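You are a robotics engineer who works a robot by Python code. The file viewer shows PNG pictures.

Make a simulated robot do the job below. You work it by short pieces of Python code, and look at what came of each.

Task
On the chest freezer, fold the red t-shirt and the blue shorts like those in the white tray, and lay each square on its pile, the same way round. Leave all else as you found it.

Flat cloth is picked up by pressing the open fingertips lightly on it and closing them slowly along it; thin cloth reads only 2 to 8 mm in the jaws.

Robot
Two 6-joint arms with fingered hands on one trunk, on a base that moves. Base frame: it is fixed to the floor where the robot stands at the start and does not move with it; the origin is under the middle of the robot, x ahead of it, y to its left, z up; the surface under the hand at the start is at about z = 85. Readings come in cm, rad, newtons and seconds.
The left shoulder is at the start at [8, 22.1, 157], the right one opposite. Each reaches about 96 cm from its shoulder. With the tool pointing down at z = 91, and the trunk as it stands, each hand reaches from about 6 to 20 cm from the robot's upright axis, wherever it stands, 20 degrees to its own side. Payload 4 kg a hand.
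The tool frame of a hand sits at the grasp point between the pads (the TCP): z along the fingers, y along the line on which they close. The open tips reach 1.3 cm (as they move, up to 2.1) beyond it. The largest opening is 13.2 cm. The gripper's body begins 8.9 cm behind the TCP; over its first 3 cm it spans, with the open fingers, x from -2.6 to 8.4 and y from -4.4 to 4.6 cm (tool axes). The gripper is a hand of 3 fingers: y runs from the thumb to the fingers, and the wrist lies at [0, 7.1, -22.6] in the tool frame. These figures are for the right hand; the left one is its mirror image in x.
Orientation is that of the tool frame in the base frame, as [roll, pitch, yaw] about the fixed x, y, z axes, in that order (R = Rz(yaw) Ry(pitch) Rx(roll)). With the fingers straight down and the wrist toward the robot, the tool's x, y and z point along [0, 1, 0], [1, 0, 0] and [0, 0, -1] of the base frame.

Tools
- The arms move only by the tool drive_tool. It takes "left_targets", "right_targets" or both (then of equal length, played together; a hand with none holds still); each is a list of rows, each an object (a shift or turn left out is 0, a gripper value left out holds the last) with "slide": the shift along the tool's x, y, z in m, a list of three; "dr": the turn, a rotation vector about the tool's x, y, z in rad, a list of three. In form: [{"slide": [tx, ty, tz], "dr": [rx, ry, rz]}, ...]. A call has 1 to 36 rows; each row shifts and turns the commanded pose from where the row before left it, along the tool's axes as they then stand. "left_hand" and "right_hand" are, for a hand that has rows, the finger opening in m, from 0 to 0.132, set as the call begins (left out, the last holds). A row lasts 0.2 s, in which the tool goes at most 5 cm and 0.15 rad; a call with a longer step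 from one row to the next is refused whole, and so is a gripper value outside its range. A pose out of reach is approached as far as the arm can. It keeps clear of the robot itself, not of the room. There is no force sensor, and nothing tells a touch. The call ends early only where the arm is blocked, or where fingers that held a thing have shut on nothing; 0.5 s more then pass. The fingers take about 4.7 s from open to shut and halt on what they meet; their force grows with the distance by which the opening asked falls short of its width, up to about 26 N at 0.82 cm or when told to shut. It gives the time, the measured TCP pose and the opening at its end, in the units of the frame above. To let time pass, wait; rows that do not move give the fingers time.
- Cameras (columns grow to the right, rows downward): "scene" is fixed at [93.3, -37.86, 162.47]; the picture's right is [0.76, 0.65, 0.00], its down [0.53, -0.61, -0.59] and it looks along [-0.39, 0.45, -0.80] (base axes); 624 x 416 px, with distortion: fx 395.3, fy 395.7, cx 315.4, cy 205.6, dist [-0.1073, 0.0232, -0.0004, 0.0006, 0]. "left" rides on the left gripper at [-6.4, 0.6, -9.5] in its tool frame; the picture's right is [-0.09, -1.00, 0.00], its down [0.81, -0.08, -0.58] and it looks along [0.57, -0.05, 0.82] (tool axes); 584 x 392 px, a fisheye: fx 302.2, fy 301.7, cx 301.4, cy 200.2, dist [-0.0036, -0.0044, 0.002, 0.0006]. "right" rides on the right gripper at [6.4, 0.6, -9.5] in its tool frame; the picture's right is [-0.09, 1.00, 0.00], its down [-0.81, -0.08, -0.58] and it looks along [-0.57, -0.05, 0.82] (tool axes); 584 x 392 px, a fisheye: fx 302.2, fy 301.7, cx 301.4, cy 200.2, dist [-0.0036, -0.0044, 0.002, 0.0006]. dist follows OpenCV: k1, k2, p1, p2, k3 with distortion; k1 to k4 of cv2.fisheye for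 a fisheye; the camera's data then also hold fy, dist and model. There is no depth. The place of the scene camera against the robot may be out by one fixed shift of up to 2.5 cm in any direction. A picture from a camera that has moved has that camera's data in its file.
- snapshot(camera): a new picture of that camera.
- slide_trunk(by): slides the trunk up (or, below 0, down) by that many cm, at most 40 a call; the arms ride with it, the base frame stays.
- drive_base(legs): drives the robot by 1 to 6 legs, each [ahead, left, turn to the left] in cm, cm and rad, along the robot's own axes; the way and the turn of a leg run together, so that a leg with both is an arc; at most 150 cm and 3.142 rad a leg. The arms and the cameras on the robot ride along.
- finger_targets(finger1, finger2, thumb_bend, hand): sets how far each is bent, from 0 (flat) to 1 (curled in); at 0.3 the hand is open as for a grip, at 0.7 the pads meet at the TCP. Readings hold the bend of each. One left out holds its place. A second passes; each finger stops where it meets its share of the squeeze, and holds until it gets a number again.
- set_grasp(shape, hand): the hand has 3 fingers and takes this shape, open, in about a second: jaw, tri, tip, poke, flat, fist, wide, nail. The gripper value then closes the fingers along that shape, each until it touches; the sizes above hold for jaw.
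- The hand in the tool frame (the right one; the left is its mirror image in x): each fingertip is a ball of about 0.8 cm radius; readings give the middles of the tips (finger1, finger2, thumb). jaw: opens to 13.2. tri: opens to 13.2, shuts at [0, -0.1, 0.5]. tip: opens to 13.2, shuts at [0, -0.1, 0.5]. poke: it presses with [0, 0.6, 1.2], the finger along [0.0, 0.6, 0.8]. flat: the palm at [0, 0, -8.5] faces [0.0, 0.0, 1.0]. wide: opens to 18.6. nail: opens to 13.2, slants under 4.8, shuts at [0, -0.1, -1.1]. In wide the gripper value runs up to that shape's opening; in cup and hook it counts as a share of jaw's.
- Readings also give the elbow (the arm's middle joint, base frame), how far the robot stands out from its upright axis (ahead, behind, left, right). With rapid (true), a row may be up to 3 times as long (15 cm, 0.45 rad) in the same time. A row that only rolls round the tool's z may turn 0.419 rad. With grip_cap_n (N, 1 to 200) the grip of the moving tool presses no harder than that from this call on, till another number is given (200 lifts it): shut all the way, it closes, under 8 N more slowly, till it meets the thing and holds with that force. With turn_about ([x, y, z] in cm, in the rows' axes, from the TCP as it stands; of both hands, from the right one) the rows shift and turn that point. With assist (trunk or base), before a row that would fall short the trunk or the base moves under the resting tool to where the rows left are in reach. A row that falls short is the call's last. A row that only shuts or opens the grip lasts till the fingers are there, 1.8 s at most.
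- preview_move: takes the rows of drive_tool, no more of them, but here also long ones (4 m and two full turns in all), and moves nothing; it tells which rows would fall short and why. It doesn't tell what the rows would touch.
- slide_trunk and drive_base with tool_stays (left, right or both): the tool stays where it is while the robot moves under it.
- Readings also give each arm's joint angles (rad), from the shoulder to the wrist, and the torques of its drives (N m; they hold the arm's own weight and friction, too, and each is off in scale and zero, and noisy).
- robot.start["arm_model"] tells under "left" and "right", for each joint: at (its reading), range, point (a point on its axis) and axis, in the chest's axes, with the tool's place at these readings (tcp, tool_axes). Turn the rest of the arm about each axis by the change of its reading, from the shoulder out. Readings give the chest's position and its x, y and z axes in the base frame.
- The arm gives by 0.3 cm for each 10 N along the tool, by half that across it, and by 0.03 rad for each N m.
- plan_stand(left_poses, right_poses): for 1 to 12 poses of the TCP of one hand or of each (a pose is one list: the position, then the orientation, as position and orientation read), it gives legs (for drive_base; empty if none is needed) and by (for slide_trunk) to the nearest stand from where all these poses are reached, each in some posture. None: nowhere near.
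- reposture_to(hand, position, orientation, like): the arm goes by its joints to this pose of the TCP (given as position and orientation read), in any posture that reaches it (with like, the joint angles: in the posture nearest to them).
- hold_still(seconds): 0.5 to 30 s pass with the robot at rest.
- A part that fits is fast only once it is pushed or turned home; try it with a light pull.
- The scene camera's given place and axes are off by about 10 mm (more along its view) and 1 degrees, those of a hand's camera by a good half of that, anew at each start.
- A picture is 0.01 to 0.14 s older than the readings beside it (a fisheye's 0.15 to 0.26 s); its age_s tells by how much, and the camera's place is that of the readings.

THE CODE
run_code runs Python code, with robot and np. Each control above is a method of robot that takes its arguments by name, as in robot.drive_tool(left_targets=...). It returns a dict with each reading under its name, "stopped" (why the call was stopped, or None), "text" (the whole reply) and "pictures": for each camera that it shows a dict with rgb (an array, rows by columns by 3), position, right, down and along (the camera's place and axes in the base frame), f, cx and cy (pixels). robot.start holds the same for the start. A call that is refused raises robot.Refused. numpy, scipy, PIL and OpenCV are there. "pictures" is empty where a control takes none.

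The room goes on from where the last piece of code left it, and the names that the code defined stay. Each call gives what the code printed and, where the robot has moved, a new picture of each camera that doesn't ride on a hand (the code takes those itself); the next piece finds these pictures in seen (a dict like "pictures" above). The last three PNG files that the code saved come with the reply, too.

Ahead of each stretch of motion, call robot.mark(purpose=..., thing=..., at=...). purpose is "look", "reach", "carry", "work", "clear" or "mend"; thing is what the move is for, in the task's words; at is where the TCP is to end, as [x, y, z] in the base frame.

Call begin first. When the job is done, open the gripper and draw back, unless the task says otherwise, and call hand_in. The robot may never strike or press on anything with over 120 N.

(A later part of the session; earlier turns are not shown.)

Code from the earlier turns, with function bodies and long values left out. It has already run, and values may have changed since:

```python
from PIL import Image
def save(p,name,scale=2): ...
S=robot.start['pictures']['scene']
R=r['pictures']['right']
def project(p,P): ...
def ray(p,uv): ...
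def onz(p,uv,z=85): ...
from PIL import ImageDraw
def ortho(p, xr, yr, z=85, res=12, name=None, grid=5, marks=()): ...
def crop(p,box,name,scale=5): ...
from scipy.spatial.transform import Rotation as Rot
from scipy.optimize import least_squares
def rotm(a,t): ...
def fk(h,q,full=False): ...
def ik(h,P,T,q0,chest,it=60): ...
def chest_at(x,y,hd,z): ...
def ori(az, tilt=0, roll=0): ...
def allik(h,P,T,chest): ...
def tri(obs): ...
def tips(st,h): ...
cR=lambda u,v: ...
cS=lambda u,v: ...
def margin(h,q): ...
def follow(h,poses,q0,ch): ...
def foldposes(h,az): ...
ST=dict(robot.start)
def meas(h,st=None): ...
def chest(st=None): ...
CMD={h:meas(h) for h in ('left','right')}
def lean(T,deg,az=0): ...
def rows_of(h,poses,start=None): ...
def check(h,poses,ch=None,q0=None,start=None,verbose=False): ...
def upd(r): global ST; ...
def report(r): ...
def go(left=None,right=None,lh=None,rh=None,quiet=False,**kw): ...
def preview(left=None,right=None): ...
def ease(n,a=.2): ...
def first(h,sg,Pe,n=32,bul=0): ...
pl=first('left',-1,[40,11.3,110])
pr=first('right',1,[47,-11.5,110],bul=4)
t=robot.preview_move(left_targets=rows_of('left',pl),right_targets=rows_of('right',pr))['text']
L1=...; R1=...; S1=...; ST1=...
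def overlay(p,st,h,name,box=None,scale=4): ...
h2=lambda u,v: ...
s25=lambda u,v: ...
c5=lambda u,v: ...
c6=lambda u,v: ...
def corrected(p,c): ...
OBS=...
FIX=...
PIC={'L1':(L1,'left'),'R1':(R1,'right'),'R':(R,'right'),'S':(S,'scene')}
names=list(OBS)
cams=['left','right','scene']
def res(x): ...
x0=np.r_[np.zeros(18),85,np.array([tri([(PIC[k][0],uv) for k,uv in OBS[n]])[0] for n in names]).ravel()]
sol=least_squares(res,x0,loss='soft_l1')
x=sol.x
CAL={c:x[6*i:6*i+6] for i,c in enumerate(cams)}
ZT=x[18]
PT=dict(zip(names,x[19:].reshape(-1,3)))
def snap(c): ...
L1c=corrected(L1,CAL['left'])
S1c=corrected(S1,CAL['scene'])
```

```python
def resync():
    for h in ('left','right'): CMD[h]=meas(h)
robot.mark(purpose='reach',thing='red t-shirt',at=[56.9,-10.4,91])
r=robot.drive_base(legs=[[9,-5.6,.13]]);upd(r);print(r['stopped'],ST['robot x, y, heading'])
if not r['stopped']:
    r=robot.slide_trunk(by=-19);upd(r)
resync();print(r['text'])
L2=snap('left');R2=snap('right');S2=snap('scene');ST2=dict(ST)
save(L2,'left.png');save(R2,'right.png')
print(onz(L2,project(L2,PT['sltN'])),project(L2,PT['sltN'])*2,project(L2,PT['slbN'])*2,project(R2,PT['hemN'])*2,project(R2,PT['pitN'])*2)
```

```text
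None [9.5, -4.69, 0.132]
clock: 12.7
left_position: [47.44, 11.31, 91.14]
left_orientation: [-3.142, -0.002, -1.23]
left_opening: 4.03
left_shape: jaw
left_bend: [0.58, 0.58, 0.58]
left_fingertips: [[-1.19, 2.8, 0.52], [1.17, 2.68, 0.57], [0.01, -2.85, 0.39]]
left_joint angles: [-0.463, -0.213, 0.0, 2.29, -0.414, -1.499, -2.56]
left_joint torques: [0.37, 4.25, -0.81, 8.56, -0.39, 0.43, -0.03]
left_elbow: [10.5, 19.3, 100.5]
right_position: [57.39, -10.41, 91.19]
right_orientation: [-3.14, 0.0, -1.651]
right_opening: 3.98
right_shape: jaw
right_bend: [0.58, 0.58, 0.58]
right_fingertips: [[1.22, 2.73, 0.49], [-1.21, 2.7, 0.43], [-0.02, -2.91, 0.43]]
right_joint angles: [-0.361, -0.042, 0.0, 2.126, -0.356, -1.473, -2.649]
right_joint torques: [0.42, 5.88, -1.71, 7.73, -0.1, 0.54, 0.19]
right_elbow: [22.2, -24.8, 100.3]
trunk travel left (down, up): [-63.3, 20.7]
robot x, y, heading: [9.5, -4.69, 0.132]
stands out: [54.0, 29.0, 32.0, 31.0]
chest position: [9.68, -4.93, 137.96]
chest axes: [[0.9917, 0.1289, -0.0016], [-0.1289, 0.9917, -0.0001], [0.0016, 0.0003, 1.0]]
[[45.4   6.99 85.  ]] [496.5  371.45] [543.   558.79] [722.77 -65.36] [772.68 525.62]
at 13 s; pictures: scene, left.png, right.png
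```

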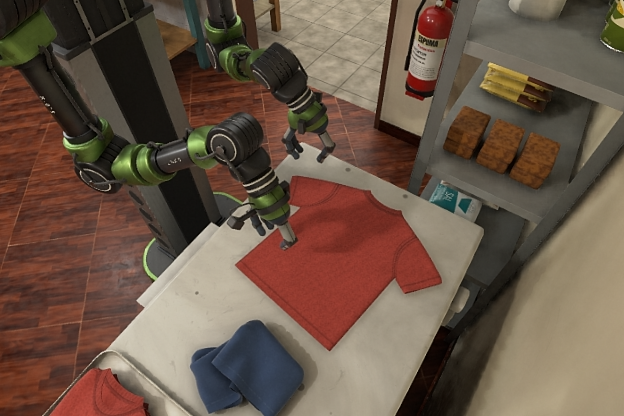

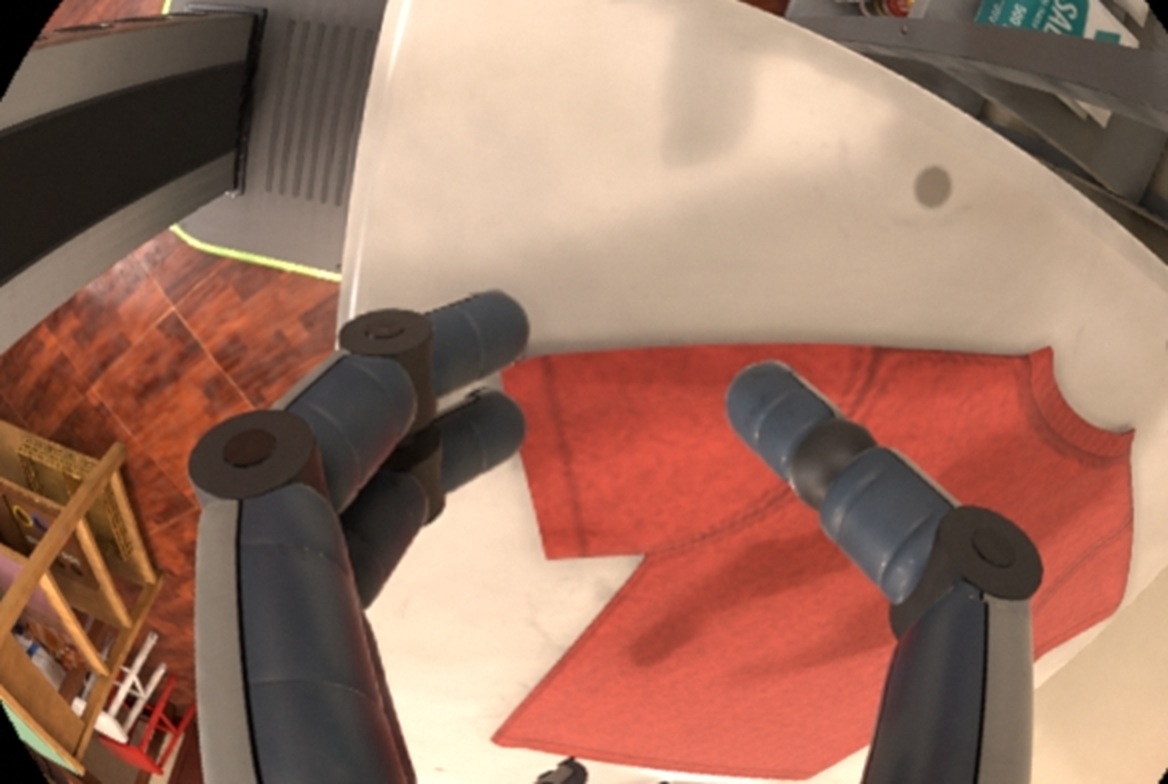

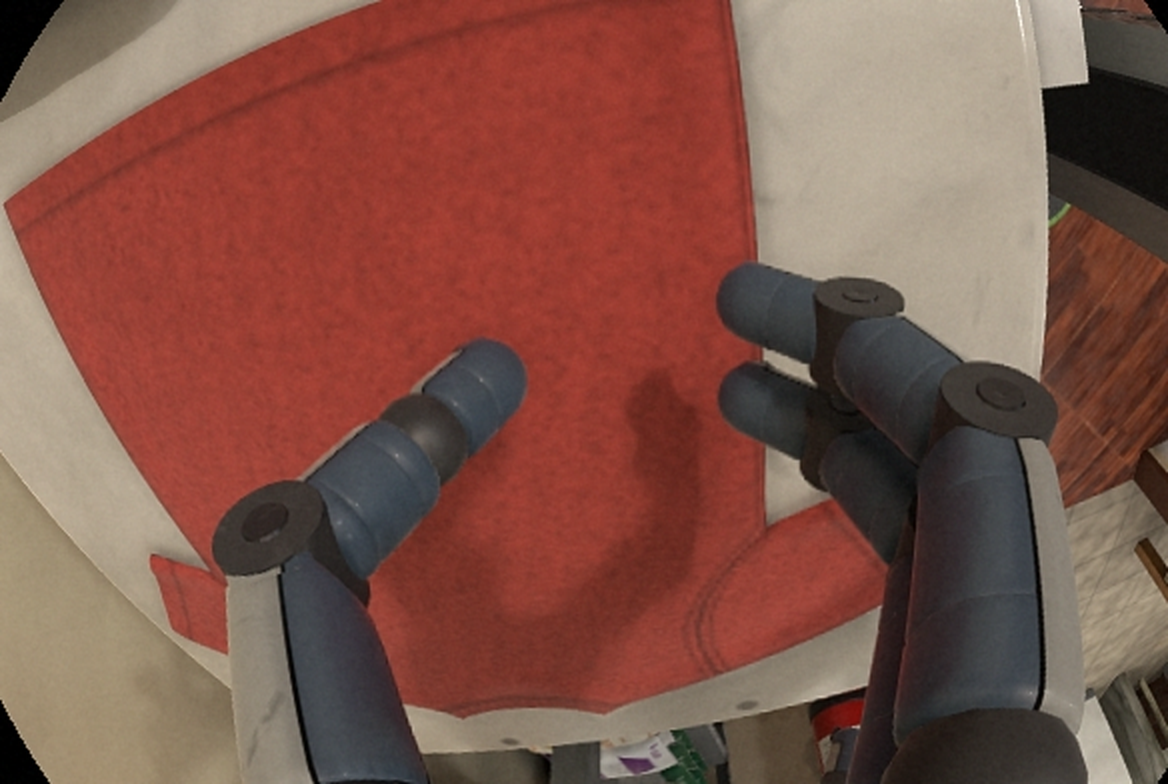

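```python
from scipy.spatial.transform import Slerp
from scipy.interpolate import PchipInterpolator
def path(h,wps,n,start=None,a=.2,w=None):
    # smooth path through waypoints [(P,T),...] from the commanded pose
    P0,T0=start or CMD[h]; Ps=np.array([P0]+[np.asarray(p,float) for p,t in wps]); Ts=[T0]+[t for p,t in wps]
    if w is None:
        d=[max(np.linalg.norm(Ps[i+1]-Ps[i]),20*np.linalg.norm(Rot.from_matrix(Ts[i].T@Ts[i+1]).as_rotvec()),.05) for i in range(len(wps))]
    else: d=w
    u=np.r_[0,np.cumsum(d)];u=u/u[-1]
    f=PchipInterpolator(u,Ps);sl=Slerp(u,Rot.from_matrix(Ts));s=np.clip(ease(n,a),0,1)
    return [(f(x),sl(x).as_matrix()) for x in s]
def hold(h,n): return [CMD[h]]*n
TL=ori(-172);TR=ori(172)
pl=path('left',[([50.0,5.9,88.5],TL),([50.1,5.3,86.4],TL)],10,w=[2,1])
pr=path('right',[([55.2,-16.4,88.5],TR),([55.05,-17.0,86.3],TR)],10,w=[2,1])
check('left',pl);check('right',pr)
robot.mark(purpose='reach',thing='red t-shirt',at=[55.05,-17,86.3])
r=go(pl,pr,4,3.2)
def show():
    for h in ('left','right'): print(h,ST[h+'_fingertips'],ST[h+'_bend'],ST[h+'_joint torques'],'tipz',tips(ST,h)[:,2])
show()
def look(tag=None):
    global Ln,Rn,Sn
    Ln=snap('left');Rn=snap('right');Sn=snap('scene'); HIST.append((dict(ST),Ln,Rn,Sn))
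    save(Ln,'left.png');save(Rn,'right.png')
HIST=[]
look()
```

```text
left n 10 maxerr 0.000 margin 0.04 j4 row0 step 1.5cm 0.038rad dq 0.03 qend [-0.57 -0.14  0.    2.08 -0.37 -1.34 -2.59]
right n 10 maxerr 0.000 margin 0.14 j4 row4 step 1.6cm 0.011rad dq 0.03 qend [-0.21 -0.2   0.    2.12 -0.31 -1.3  -2.68]
t 15.3 stopped None
  left [50.08  5.31 86.56] err [-0.02  0.01  0.16] rot 0.003 open 4.08
  right [ 55.01 -17.    86.48] err [-0.04  0.    0.18] rot 0.007 open 3.15
left [[-1.19, 2.8, 0.52], [1.17, 2.68, 0.57], [0.01, -2.85, 0.39]] [0.58, 0.58, 0.58] [-0.1, 4.48, -0.62, 6.78, 0.19, 0.08, 0.08] tipz [86.04 85.99 86.17]
right [[1.2, 2.45, 0.55], [-1.19, 2.37, 0.45], [0.07, -2.42, 0.41]] [0.6, 0.61, 0.6] [0.45, 0.26, -1.01, 4.85, -0.26, -0.39, 0.09] tipz [85.91 86.02 86.09]
at 15 s; pictures: scene, left.png, right.png
```

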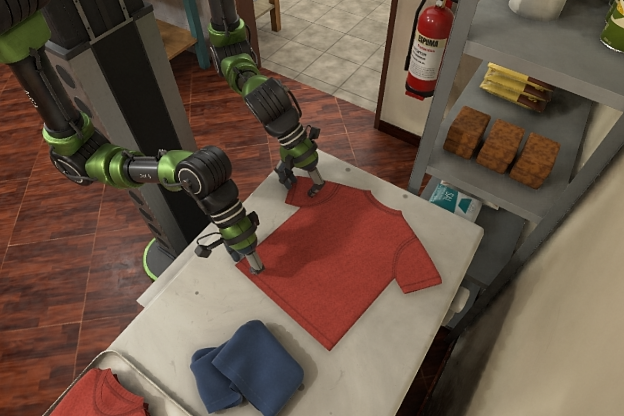

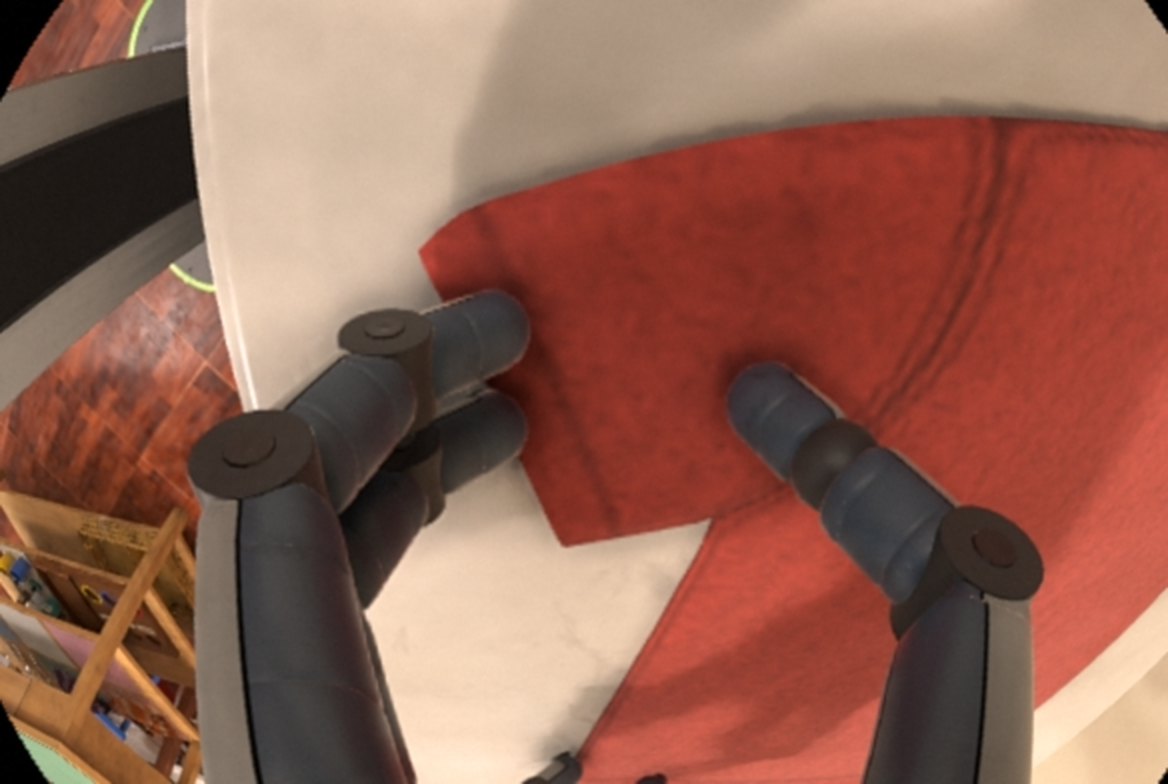

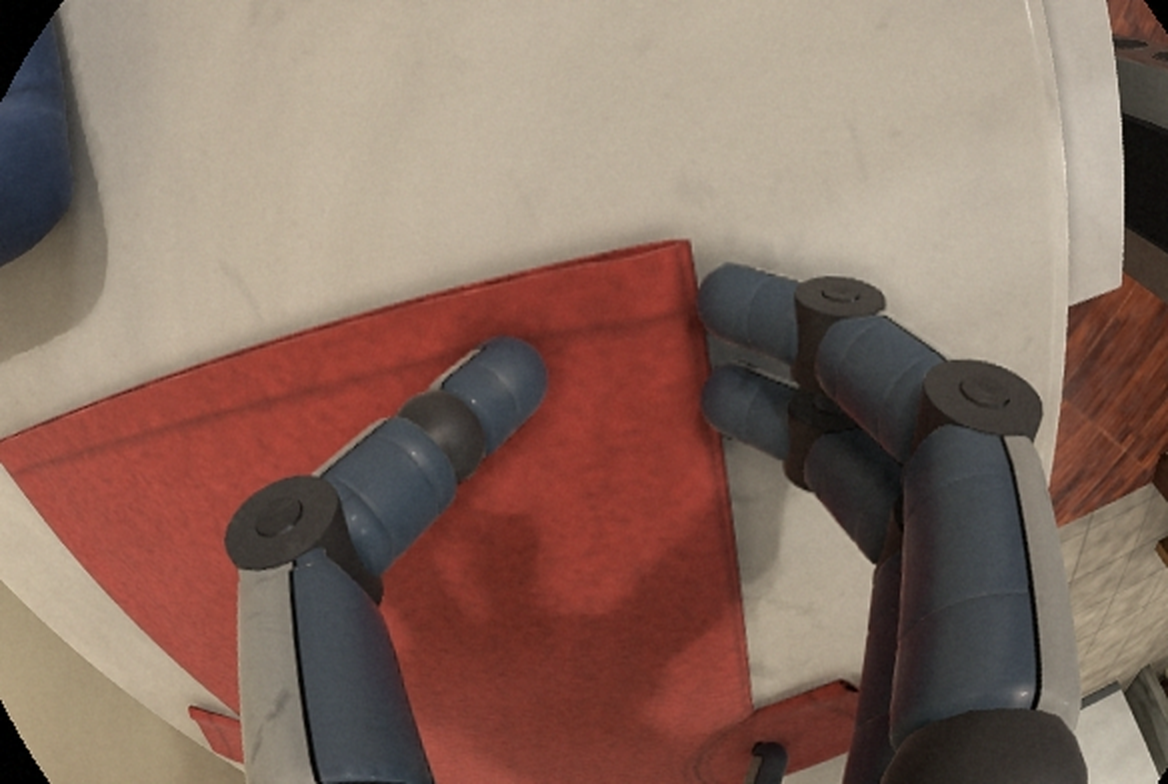

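```python
def closing(h,shift,dz=0,n=10,m=7):
    P,T=CMD[h]
    return [(P+T[:,1]*shift*min(1,(i+1)/m)+np.array([0,0,dz*min(1,(i+1)/2)]),T) for i in range(n)]
robot.mark(purpose='work',thing='red t-shirt',at=[56.4,-17.2,86.3])
r=go(closing('left',-1.7,-.1,11,7),closing('right',-1.3,0.05,11,6),0,0)
show();look()
```

```text
t 18.1 stopped None
  left [51.81  5.42 86.51] err [ 0.03 -0.12  0.21] rot 0.004 open 0.0
  right [ 56.28 -17.16  86.5 ] err [-0.06  0.02  0.15] rot 0.006 open 0.0
left [[-1.2, 0.69, 0.41], [1.22, 0.72, 0.41], [-0.07, -0.62, 0.26]] [0.71, 0.71, 0.71] [0.12, 3.85, -0.94, 6.69, -0.32, 0.01, -0.02] tipz [86.1  86.1  86.25]
right [[1.2, 0.39, 0.57], [-1.19, 0.31, 0.54], [0.06, -0.72, 0.28]] [0.71, 0.72, 0.71] [0.56, 0.94, -0.93, 4.67, 0.02, -0.12, 0.17] tipz [85.92 85.96 86.22]
at 18 s; pictures: scene, left.png, right.png
```

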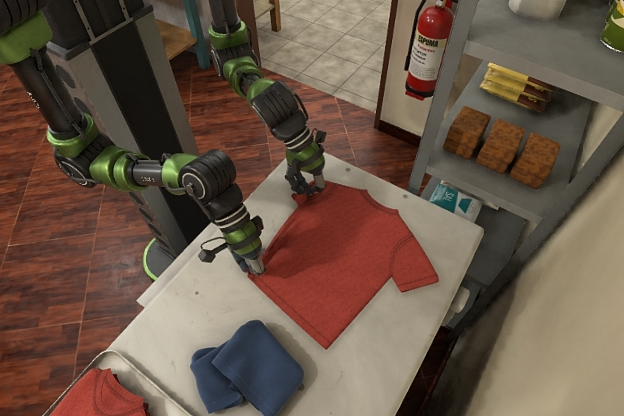

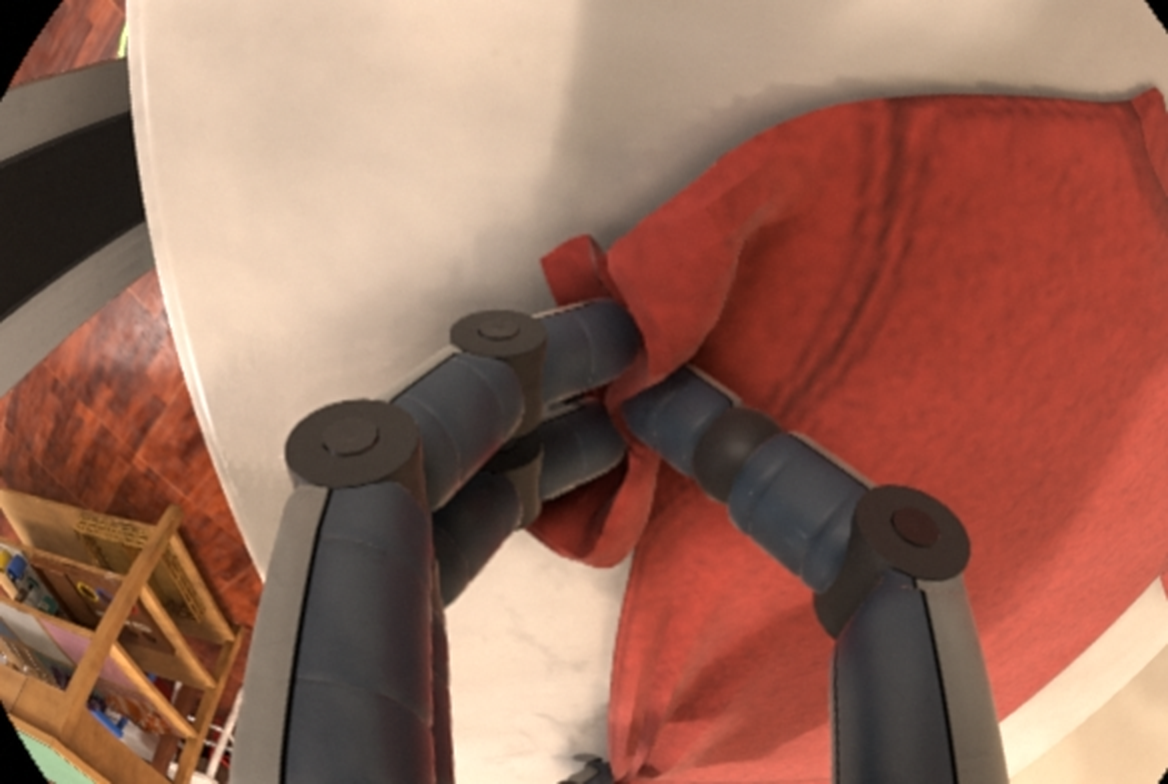

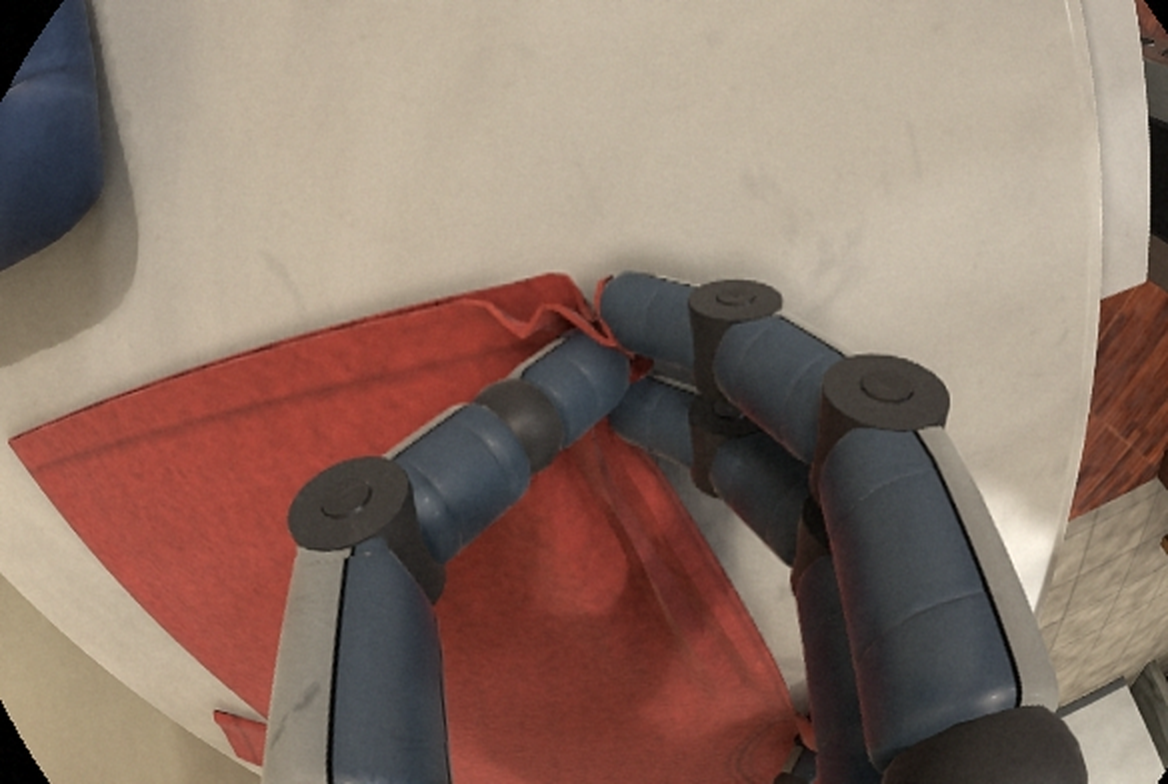

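```python
ortho(Sn,(40,95),(-28,24),85.3,18,'o1.png')
pl=path('left',[([53.0,5.4,90.5],lean(TL,-3)),([59.5,5.4,94.0],lean(TL,-14))],10)
pr=path('right',[([56.7,-17.2,88.2],lean(TR,-3)),([59.3,-17.2,89.3],lean(TR,-14))],10)
check('left',pl);check('right',pr)
robot.mark(purpose='work',thing='red t-shirt',at=[59.3,-17.2,89.3])
r=go(pl,pr);show();look()
crop(Sn,(200,130,460,370),'c1.png',5)
```

```text
left n 10 maxerr 0.000 margin 0.21 j7 row9 step 1.7cm 0.038rad dq 0.07 qend [-0.42  0.3   0.    1.81 -0.21 -1.7  -2.79]
right n 10 maxerr 0.000 margin 0.19 j7 row9 step 0.7cm 0.036rad dq 0.05 qend [-0.12  0.09  0.    1.95 -0.2  -1.62 -2.81]
t 21.0 stopped None
  left [59.55  5.37 93.87] err [ 0.05 -0.03 -0.13] rot 0.005 open 0.0
  right [ 59.26 -17.3   89.18] err [-0.04 -0.1  -0.12] rot 0.004 open 0.0
left [[-1.16, 0.68, 0.34], [1.22, 0.72, 0.41], [-0.07, -0.62, 0.26]] [0.71, 0.71, 0.72] [0.63, 13.2, -0.37, 8.3, -0.26, 0.24, -0.18] tipz [93.74 93.6  93.47]
right [[1.2, 0.39, 0.57], [-1.19, 0.31, 0.54], [0.06, -0.72, 0.28]] [0.71, 0.72, 0.71] [1.01, 7.41, -1.25, 6.92, -0.25, 0.28, 0.09] tipz [88.77 88.69 88.74]
at 21 s; pictures: scene, left.png, right.png, c1.png
```

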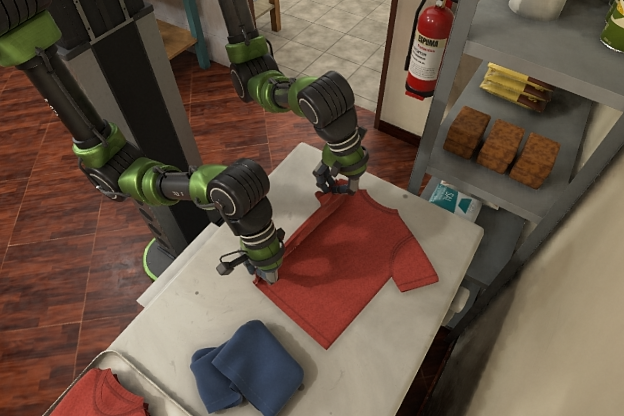

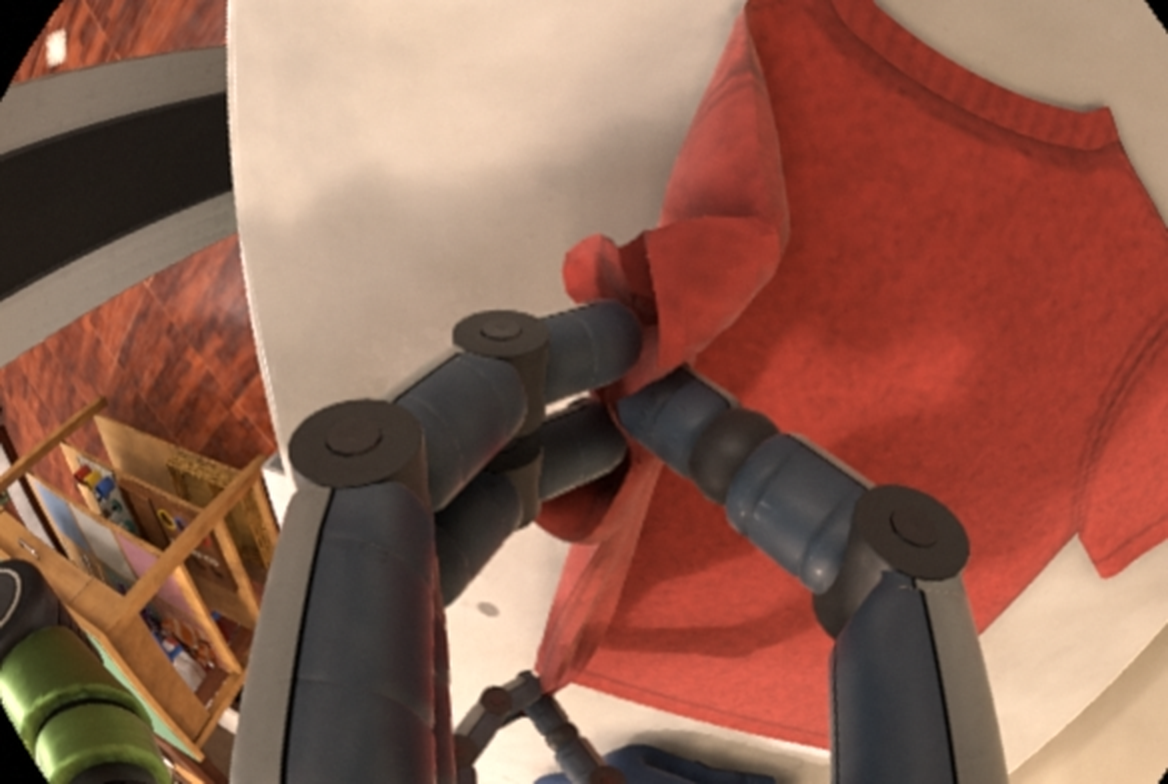

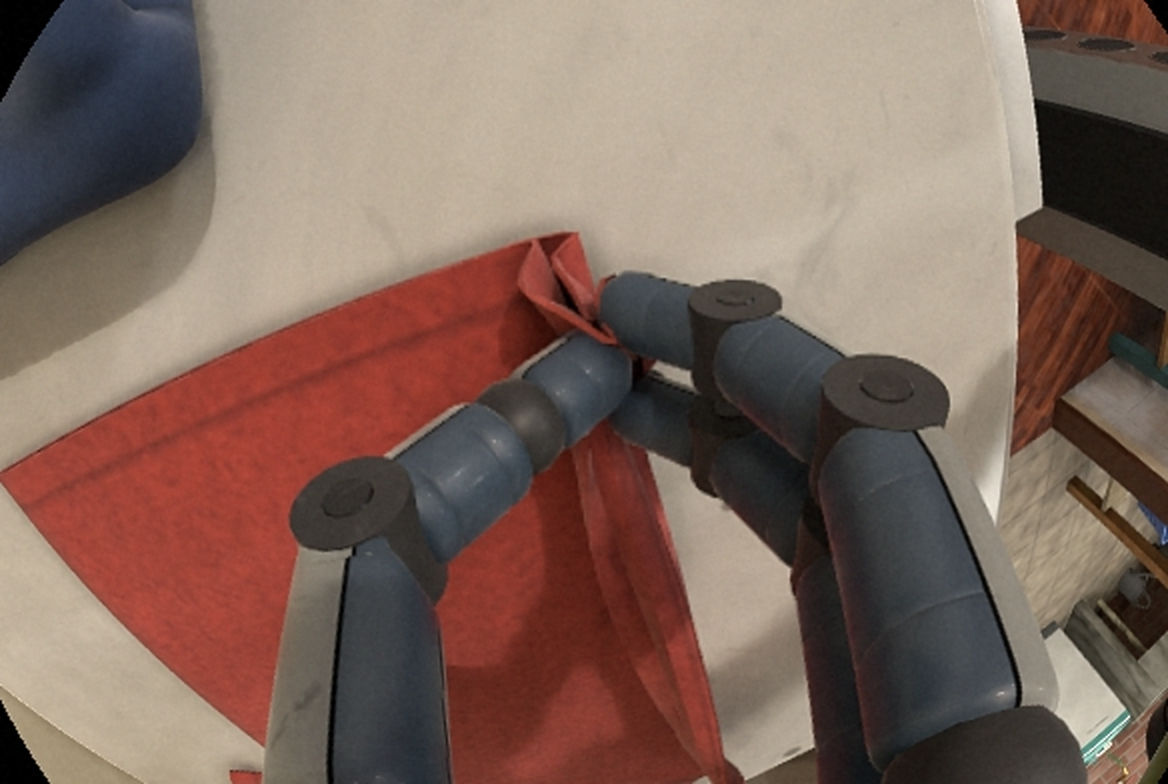

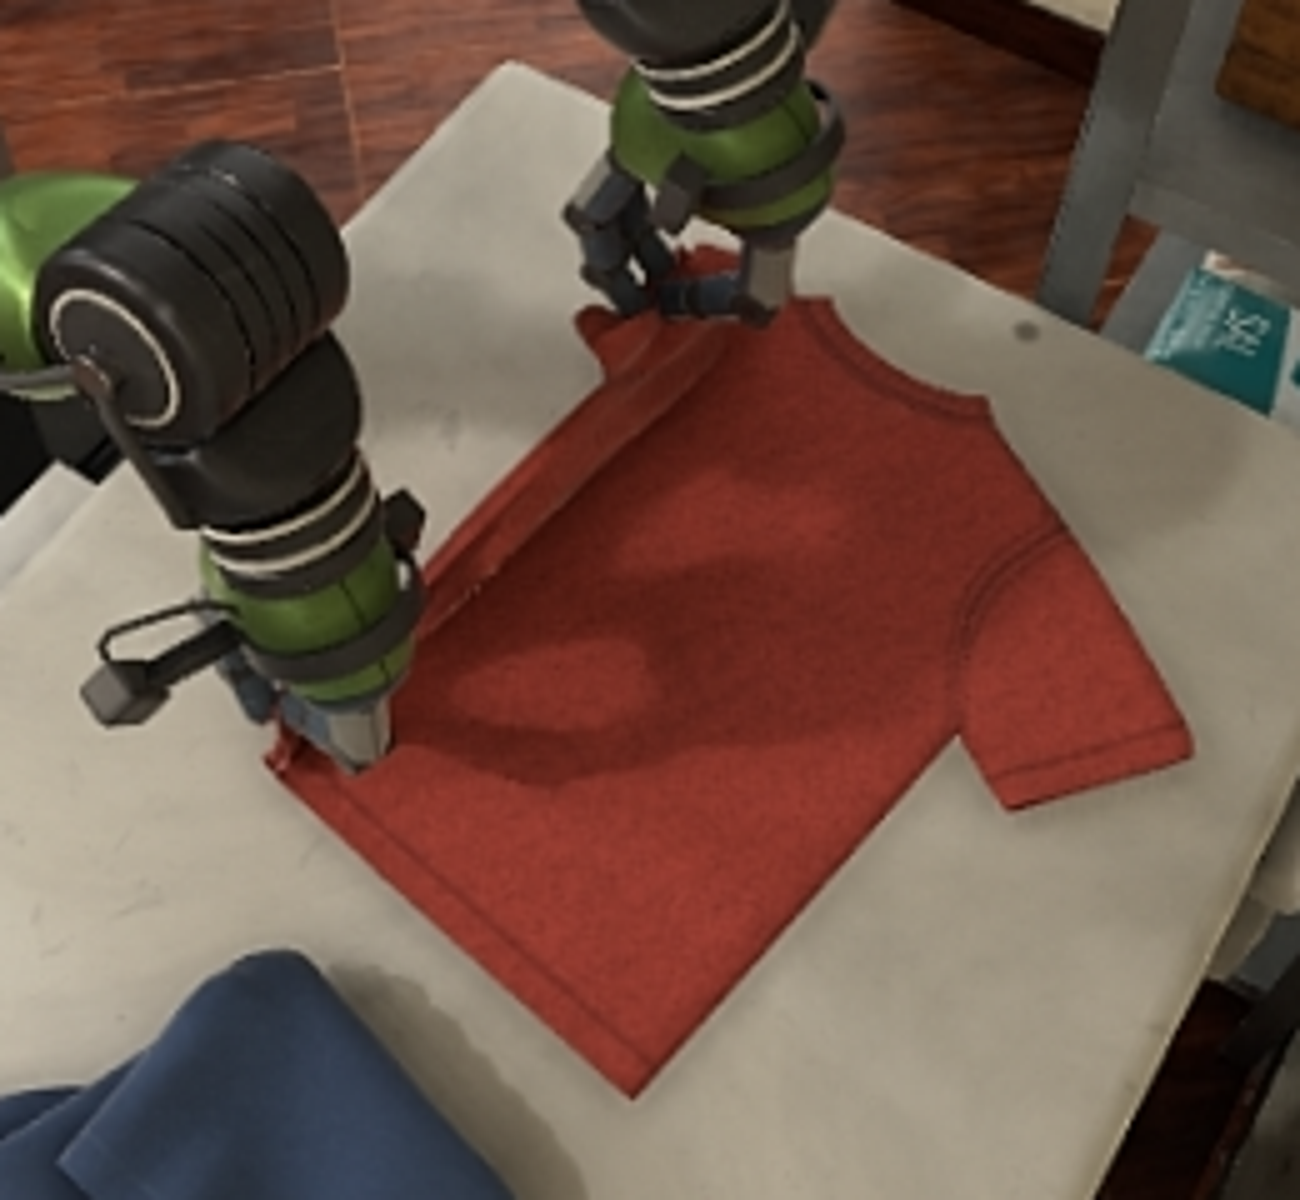

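```python
def intool(p,h,uv,xp,st=None):
    P,T=meas(h,st); o=T.T@(p['position']-P); d=T.T@ray(p,uv)[0]
    return o+d*(xp-o[0])/d[0]
print('thumb knuckle',intool(Ln,'left',h2(915,525),-1.1),'thumb dip',intool(Ln,'left',h2(738,452),-.5),'pip',intool(Ln,'left',h2(355,437),-2.3),'dip',intool(Ln,'left',h2(500,330),-2.1))
st,l,r_,s=HIST[0]
print('open4: thumb knuckle',intool(l,'left',h2(993,547),-1.1,st),'pip',intool(l,'left',h2(250,447),-2.3,st),'dip',intool(l,'left',h2(385,330),-2.1,st))
cs=lambda u,v:np.array([200+(u+.5)/5-.5,130+(v+.5)/5-.5])
print(onz(Sn,[cs(635,1100),cs(958,738),cs(832,298),cs(990,397),cs(262,762)],85.3))
print(onz(Rn,[h2(0,470),h2(578,233)],85.3))
ortho(Sn,(40,95),(-28,24),85.3,18,'o1.png')
crop(Rn,(230,90,390,290),'c1.png',6)
```

```text
thumb knuckle [-1.1  -3.9  -4.12] thumb dip [-0.5  -1.71 -1.88] pip [-2.3   3.55 -4.37] dip [-2.1   2.28 -1.26]
open4: thumb knuckle [-1.1  -5.16 -4.65] pip [-2.3   4.77 -4.77] dip [-2.1   4.06 -1.53]
[[ 79.51 -19.78  85.3 ]
 [ 79.99   0.46  85.3 ]
 [ 61.88  15.75  85.3 ]
 [ 71.05  15.87  85.3 ]
 [ 58.84 -19.36  85.3 ]]
[[ 79.15 -19.81  85.3 ]
 [ 58.91 -19.16  85.3 ]]
at 21 s; pictures: o1.png, c1.png
```

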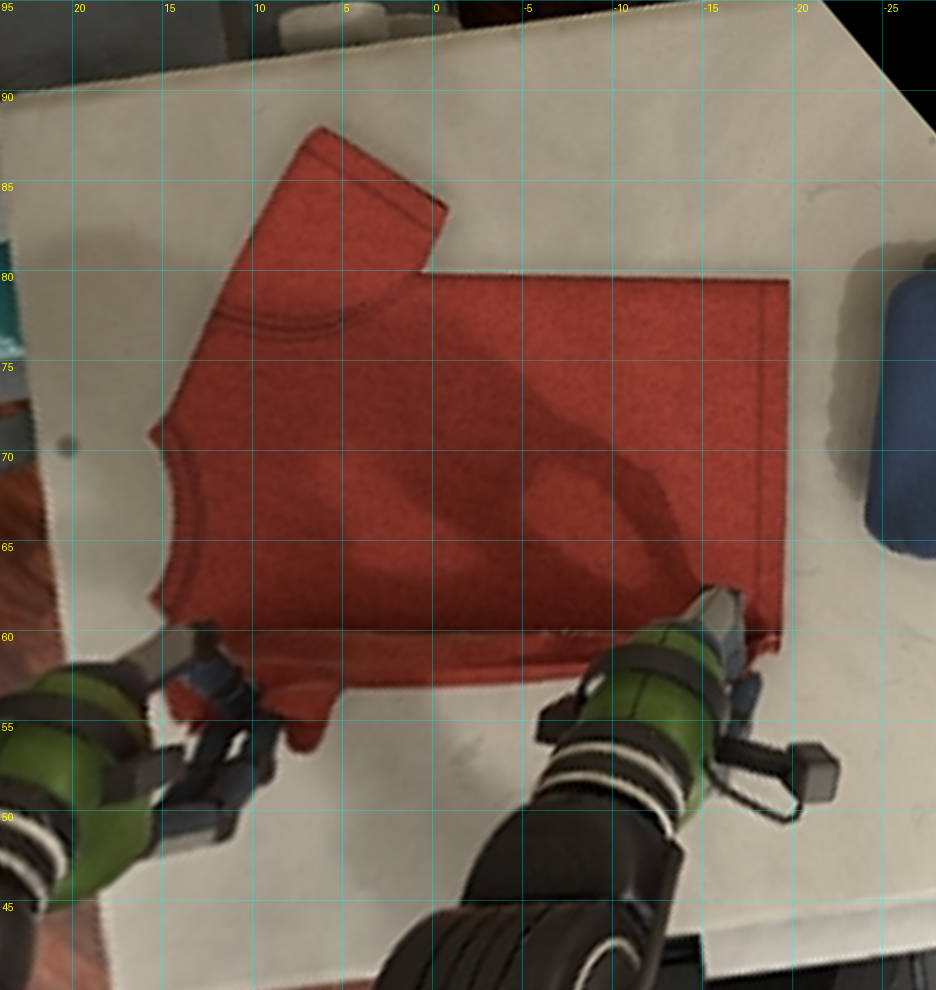

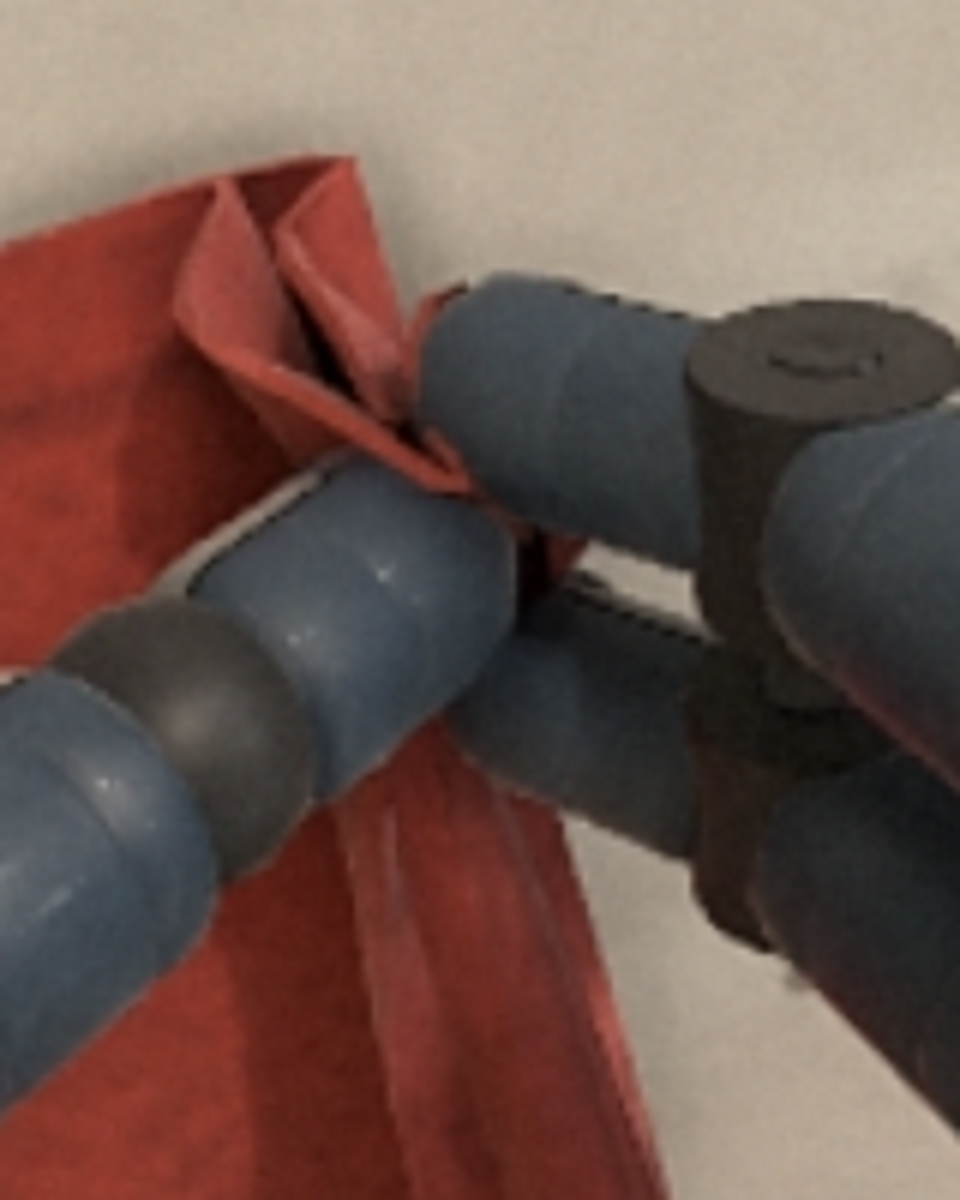

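```python
pl=path('left',[([65.0,5.4,91.8],lean(TL,-25)),([67.9,5.4,87.4],lean(TL,-34))],10)
pr=path('right',[([61.7,-17.3,88.5],lean(TR,-25)),([63.1,-17.3,87.1],lean(TR,-34))],10)
check('left',pl);check('right',pr)
robot.mark(purpose='work',thing='red t-shirt',at=[63.1,-17.3,87.1])
r=go(pl,pr);show();look()
ortho(Sn,(40,95),(-28,24),85.3,18,'o1.png')
```

```text
left n 10 maxerr 0.000 margin 0.19 j7 row6 step 1.5cm 0.045rad dq 0.13 qend [-0.35  0.71  0.    0.9  -0.11 -1.54 -2.81]
right n 10 maxerr 0.000 margin 0.14 j7 row9 step 0.6cm 0.044rad dq 0.07 qend [-0.06  0.36  0.    1.48 -0.11 -1.76 -2.86]
t 23.6 stopped None
  left [67.95  5.35 87.33] err [ 0.05 -0.05 -0.07] rot 0.006 open 0.0
  right [ 63.06 -17.37  87.01] err [-0.04 -0.07 -0.09] rot 0.005 open 0.0
left [[-1.22, 0.66, 0.41], [1.22, 0.72, 0.41], [-0.07, -0.62, 0.26]] [0.71, 0.71, 0.72] [0.34, 19.5, -0.36, 8.36, -0.36, 0.03, -0.13] tipz [87.44 87.3  86.78]
right [[1.2, 0.39, 0.57], [-1.19, 0.31, 0.54], [0.06, -0.72, 0.28]] [0.71, 0.72, 0.71] [0.84, 13.07, -1.76, 6.78, -0.11, -0.14, 0.12] tipz [86.85 86.64 86.38]
at 24 s; pictures: scene, left.png, right.png, o1.png
```

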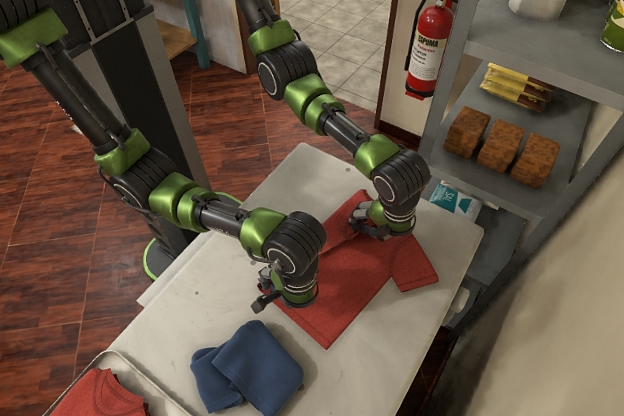

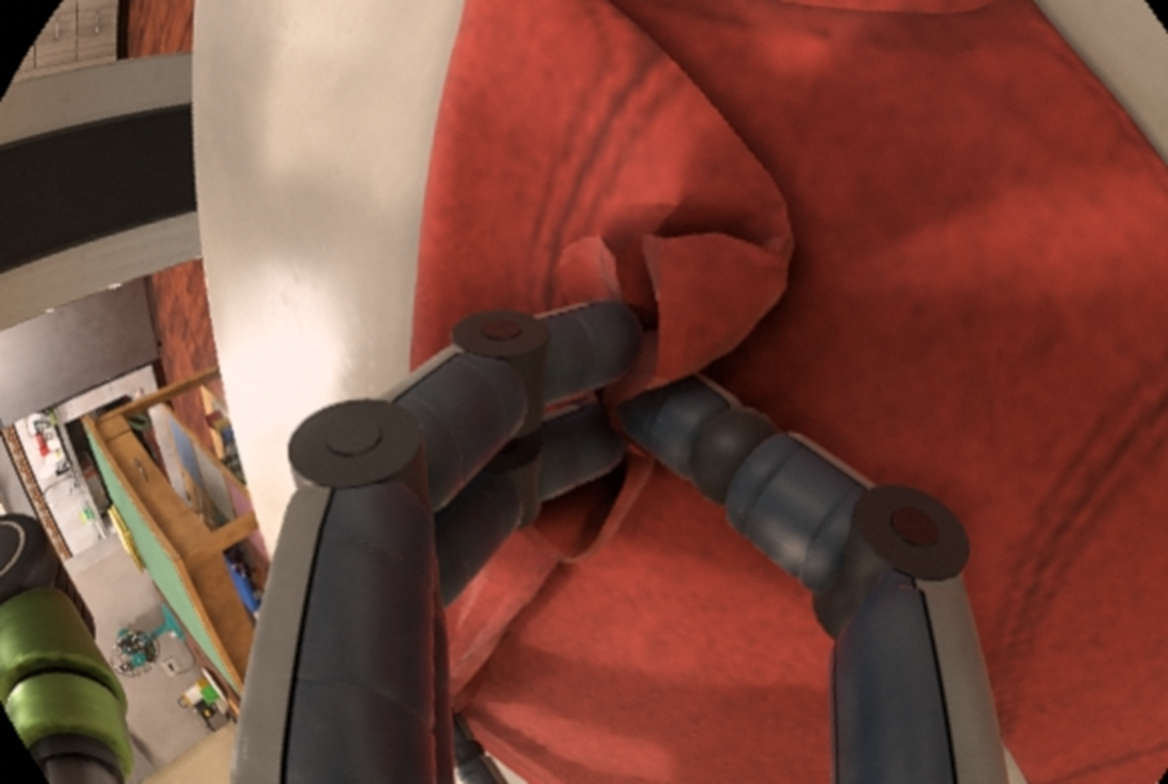

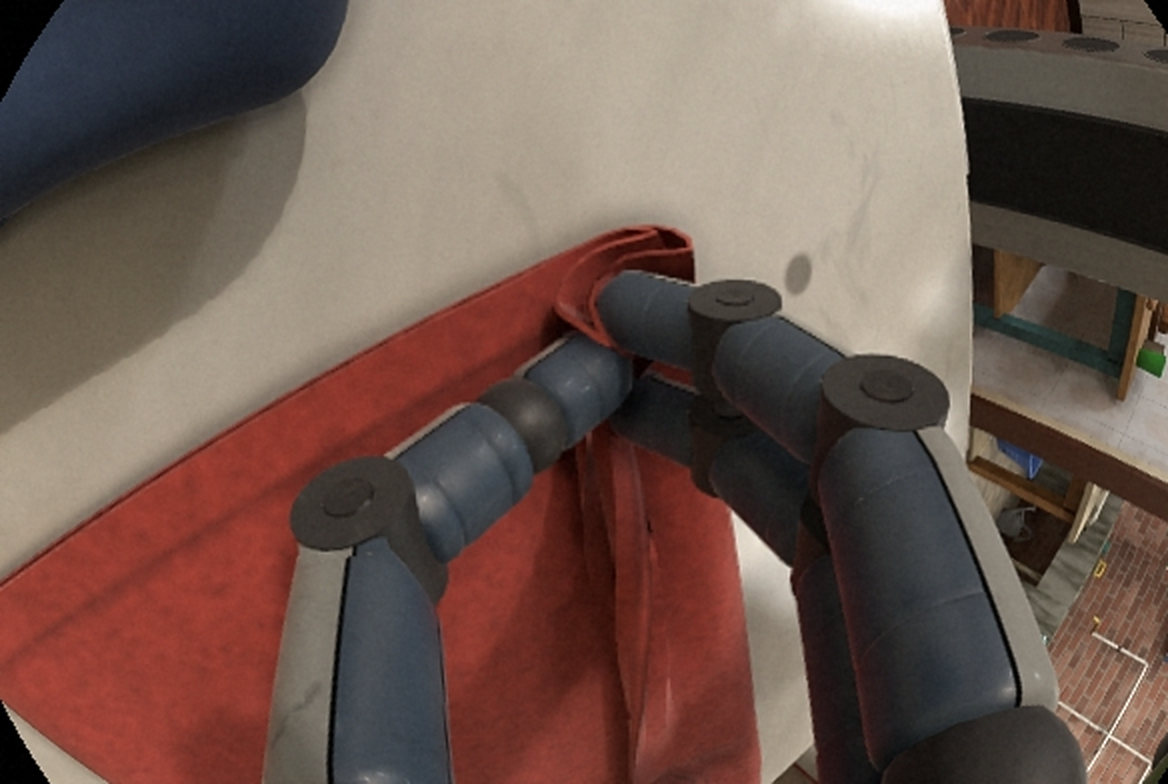

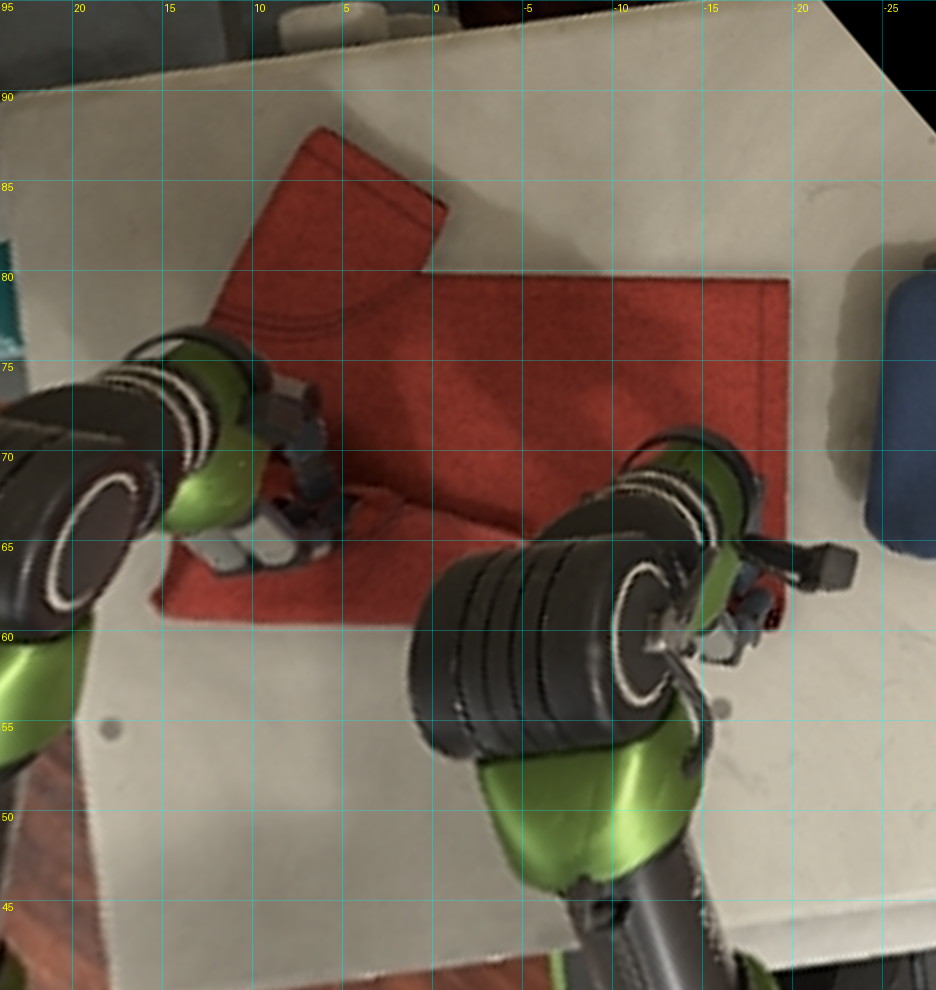

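```python
pl=path('left',[([66.0,5.4,89.4],lean(TL,-34))],4)
pr=path('right',[([61.8,-17.3,87.7],lean(TR,-34))],4)
robot.mark(purpose='work',thing='red t-shirt',at=[61.8,-17.3,87.7])
r=go(pl,pr,quiet=True)
look();ortho(Sn,(40,95),(-28,24),85.5,18,'o1.png')
print(onz(Rn,[h2(693,270)],85.5))
```

```text
[[ 58.11 -17.65  85.5 ]]
at 25 s; pictures: scene, left.png, right.png, o1.png
```

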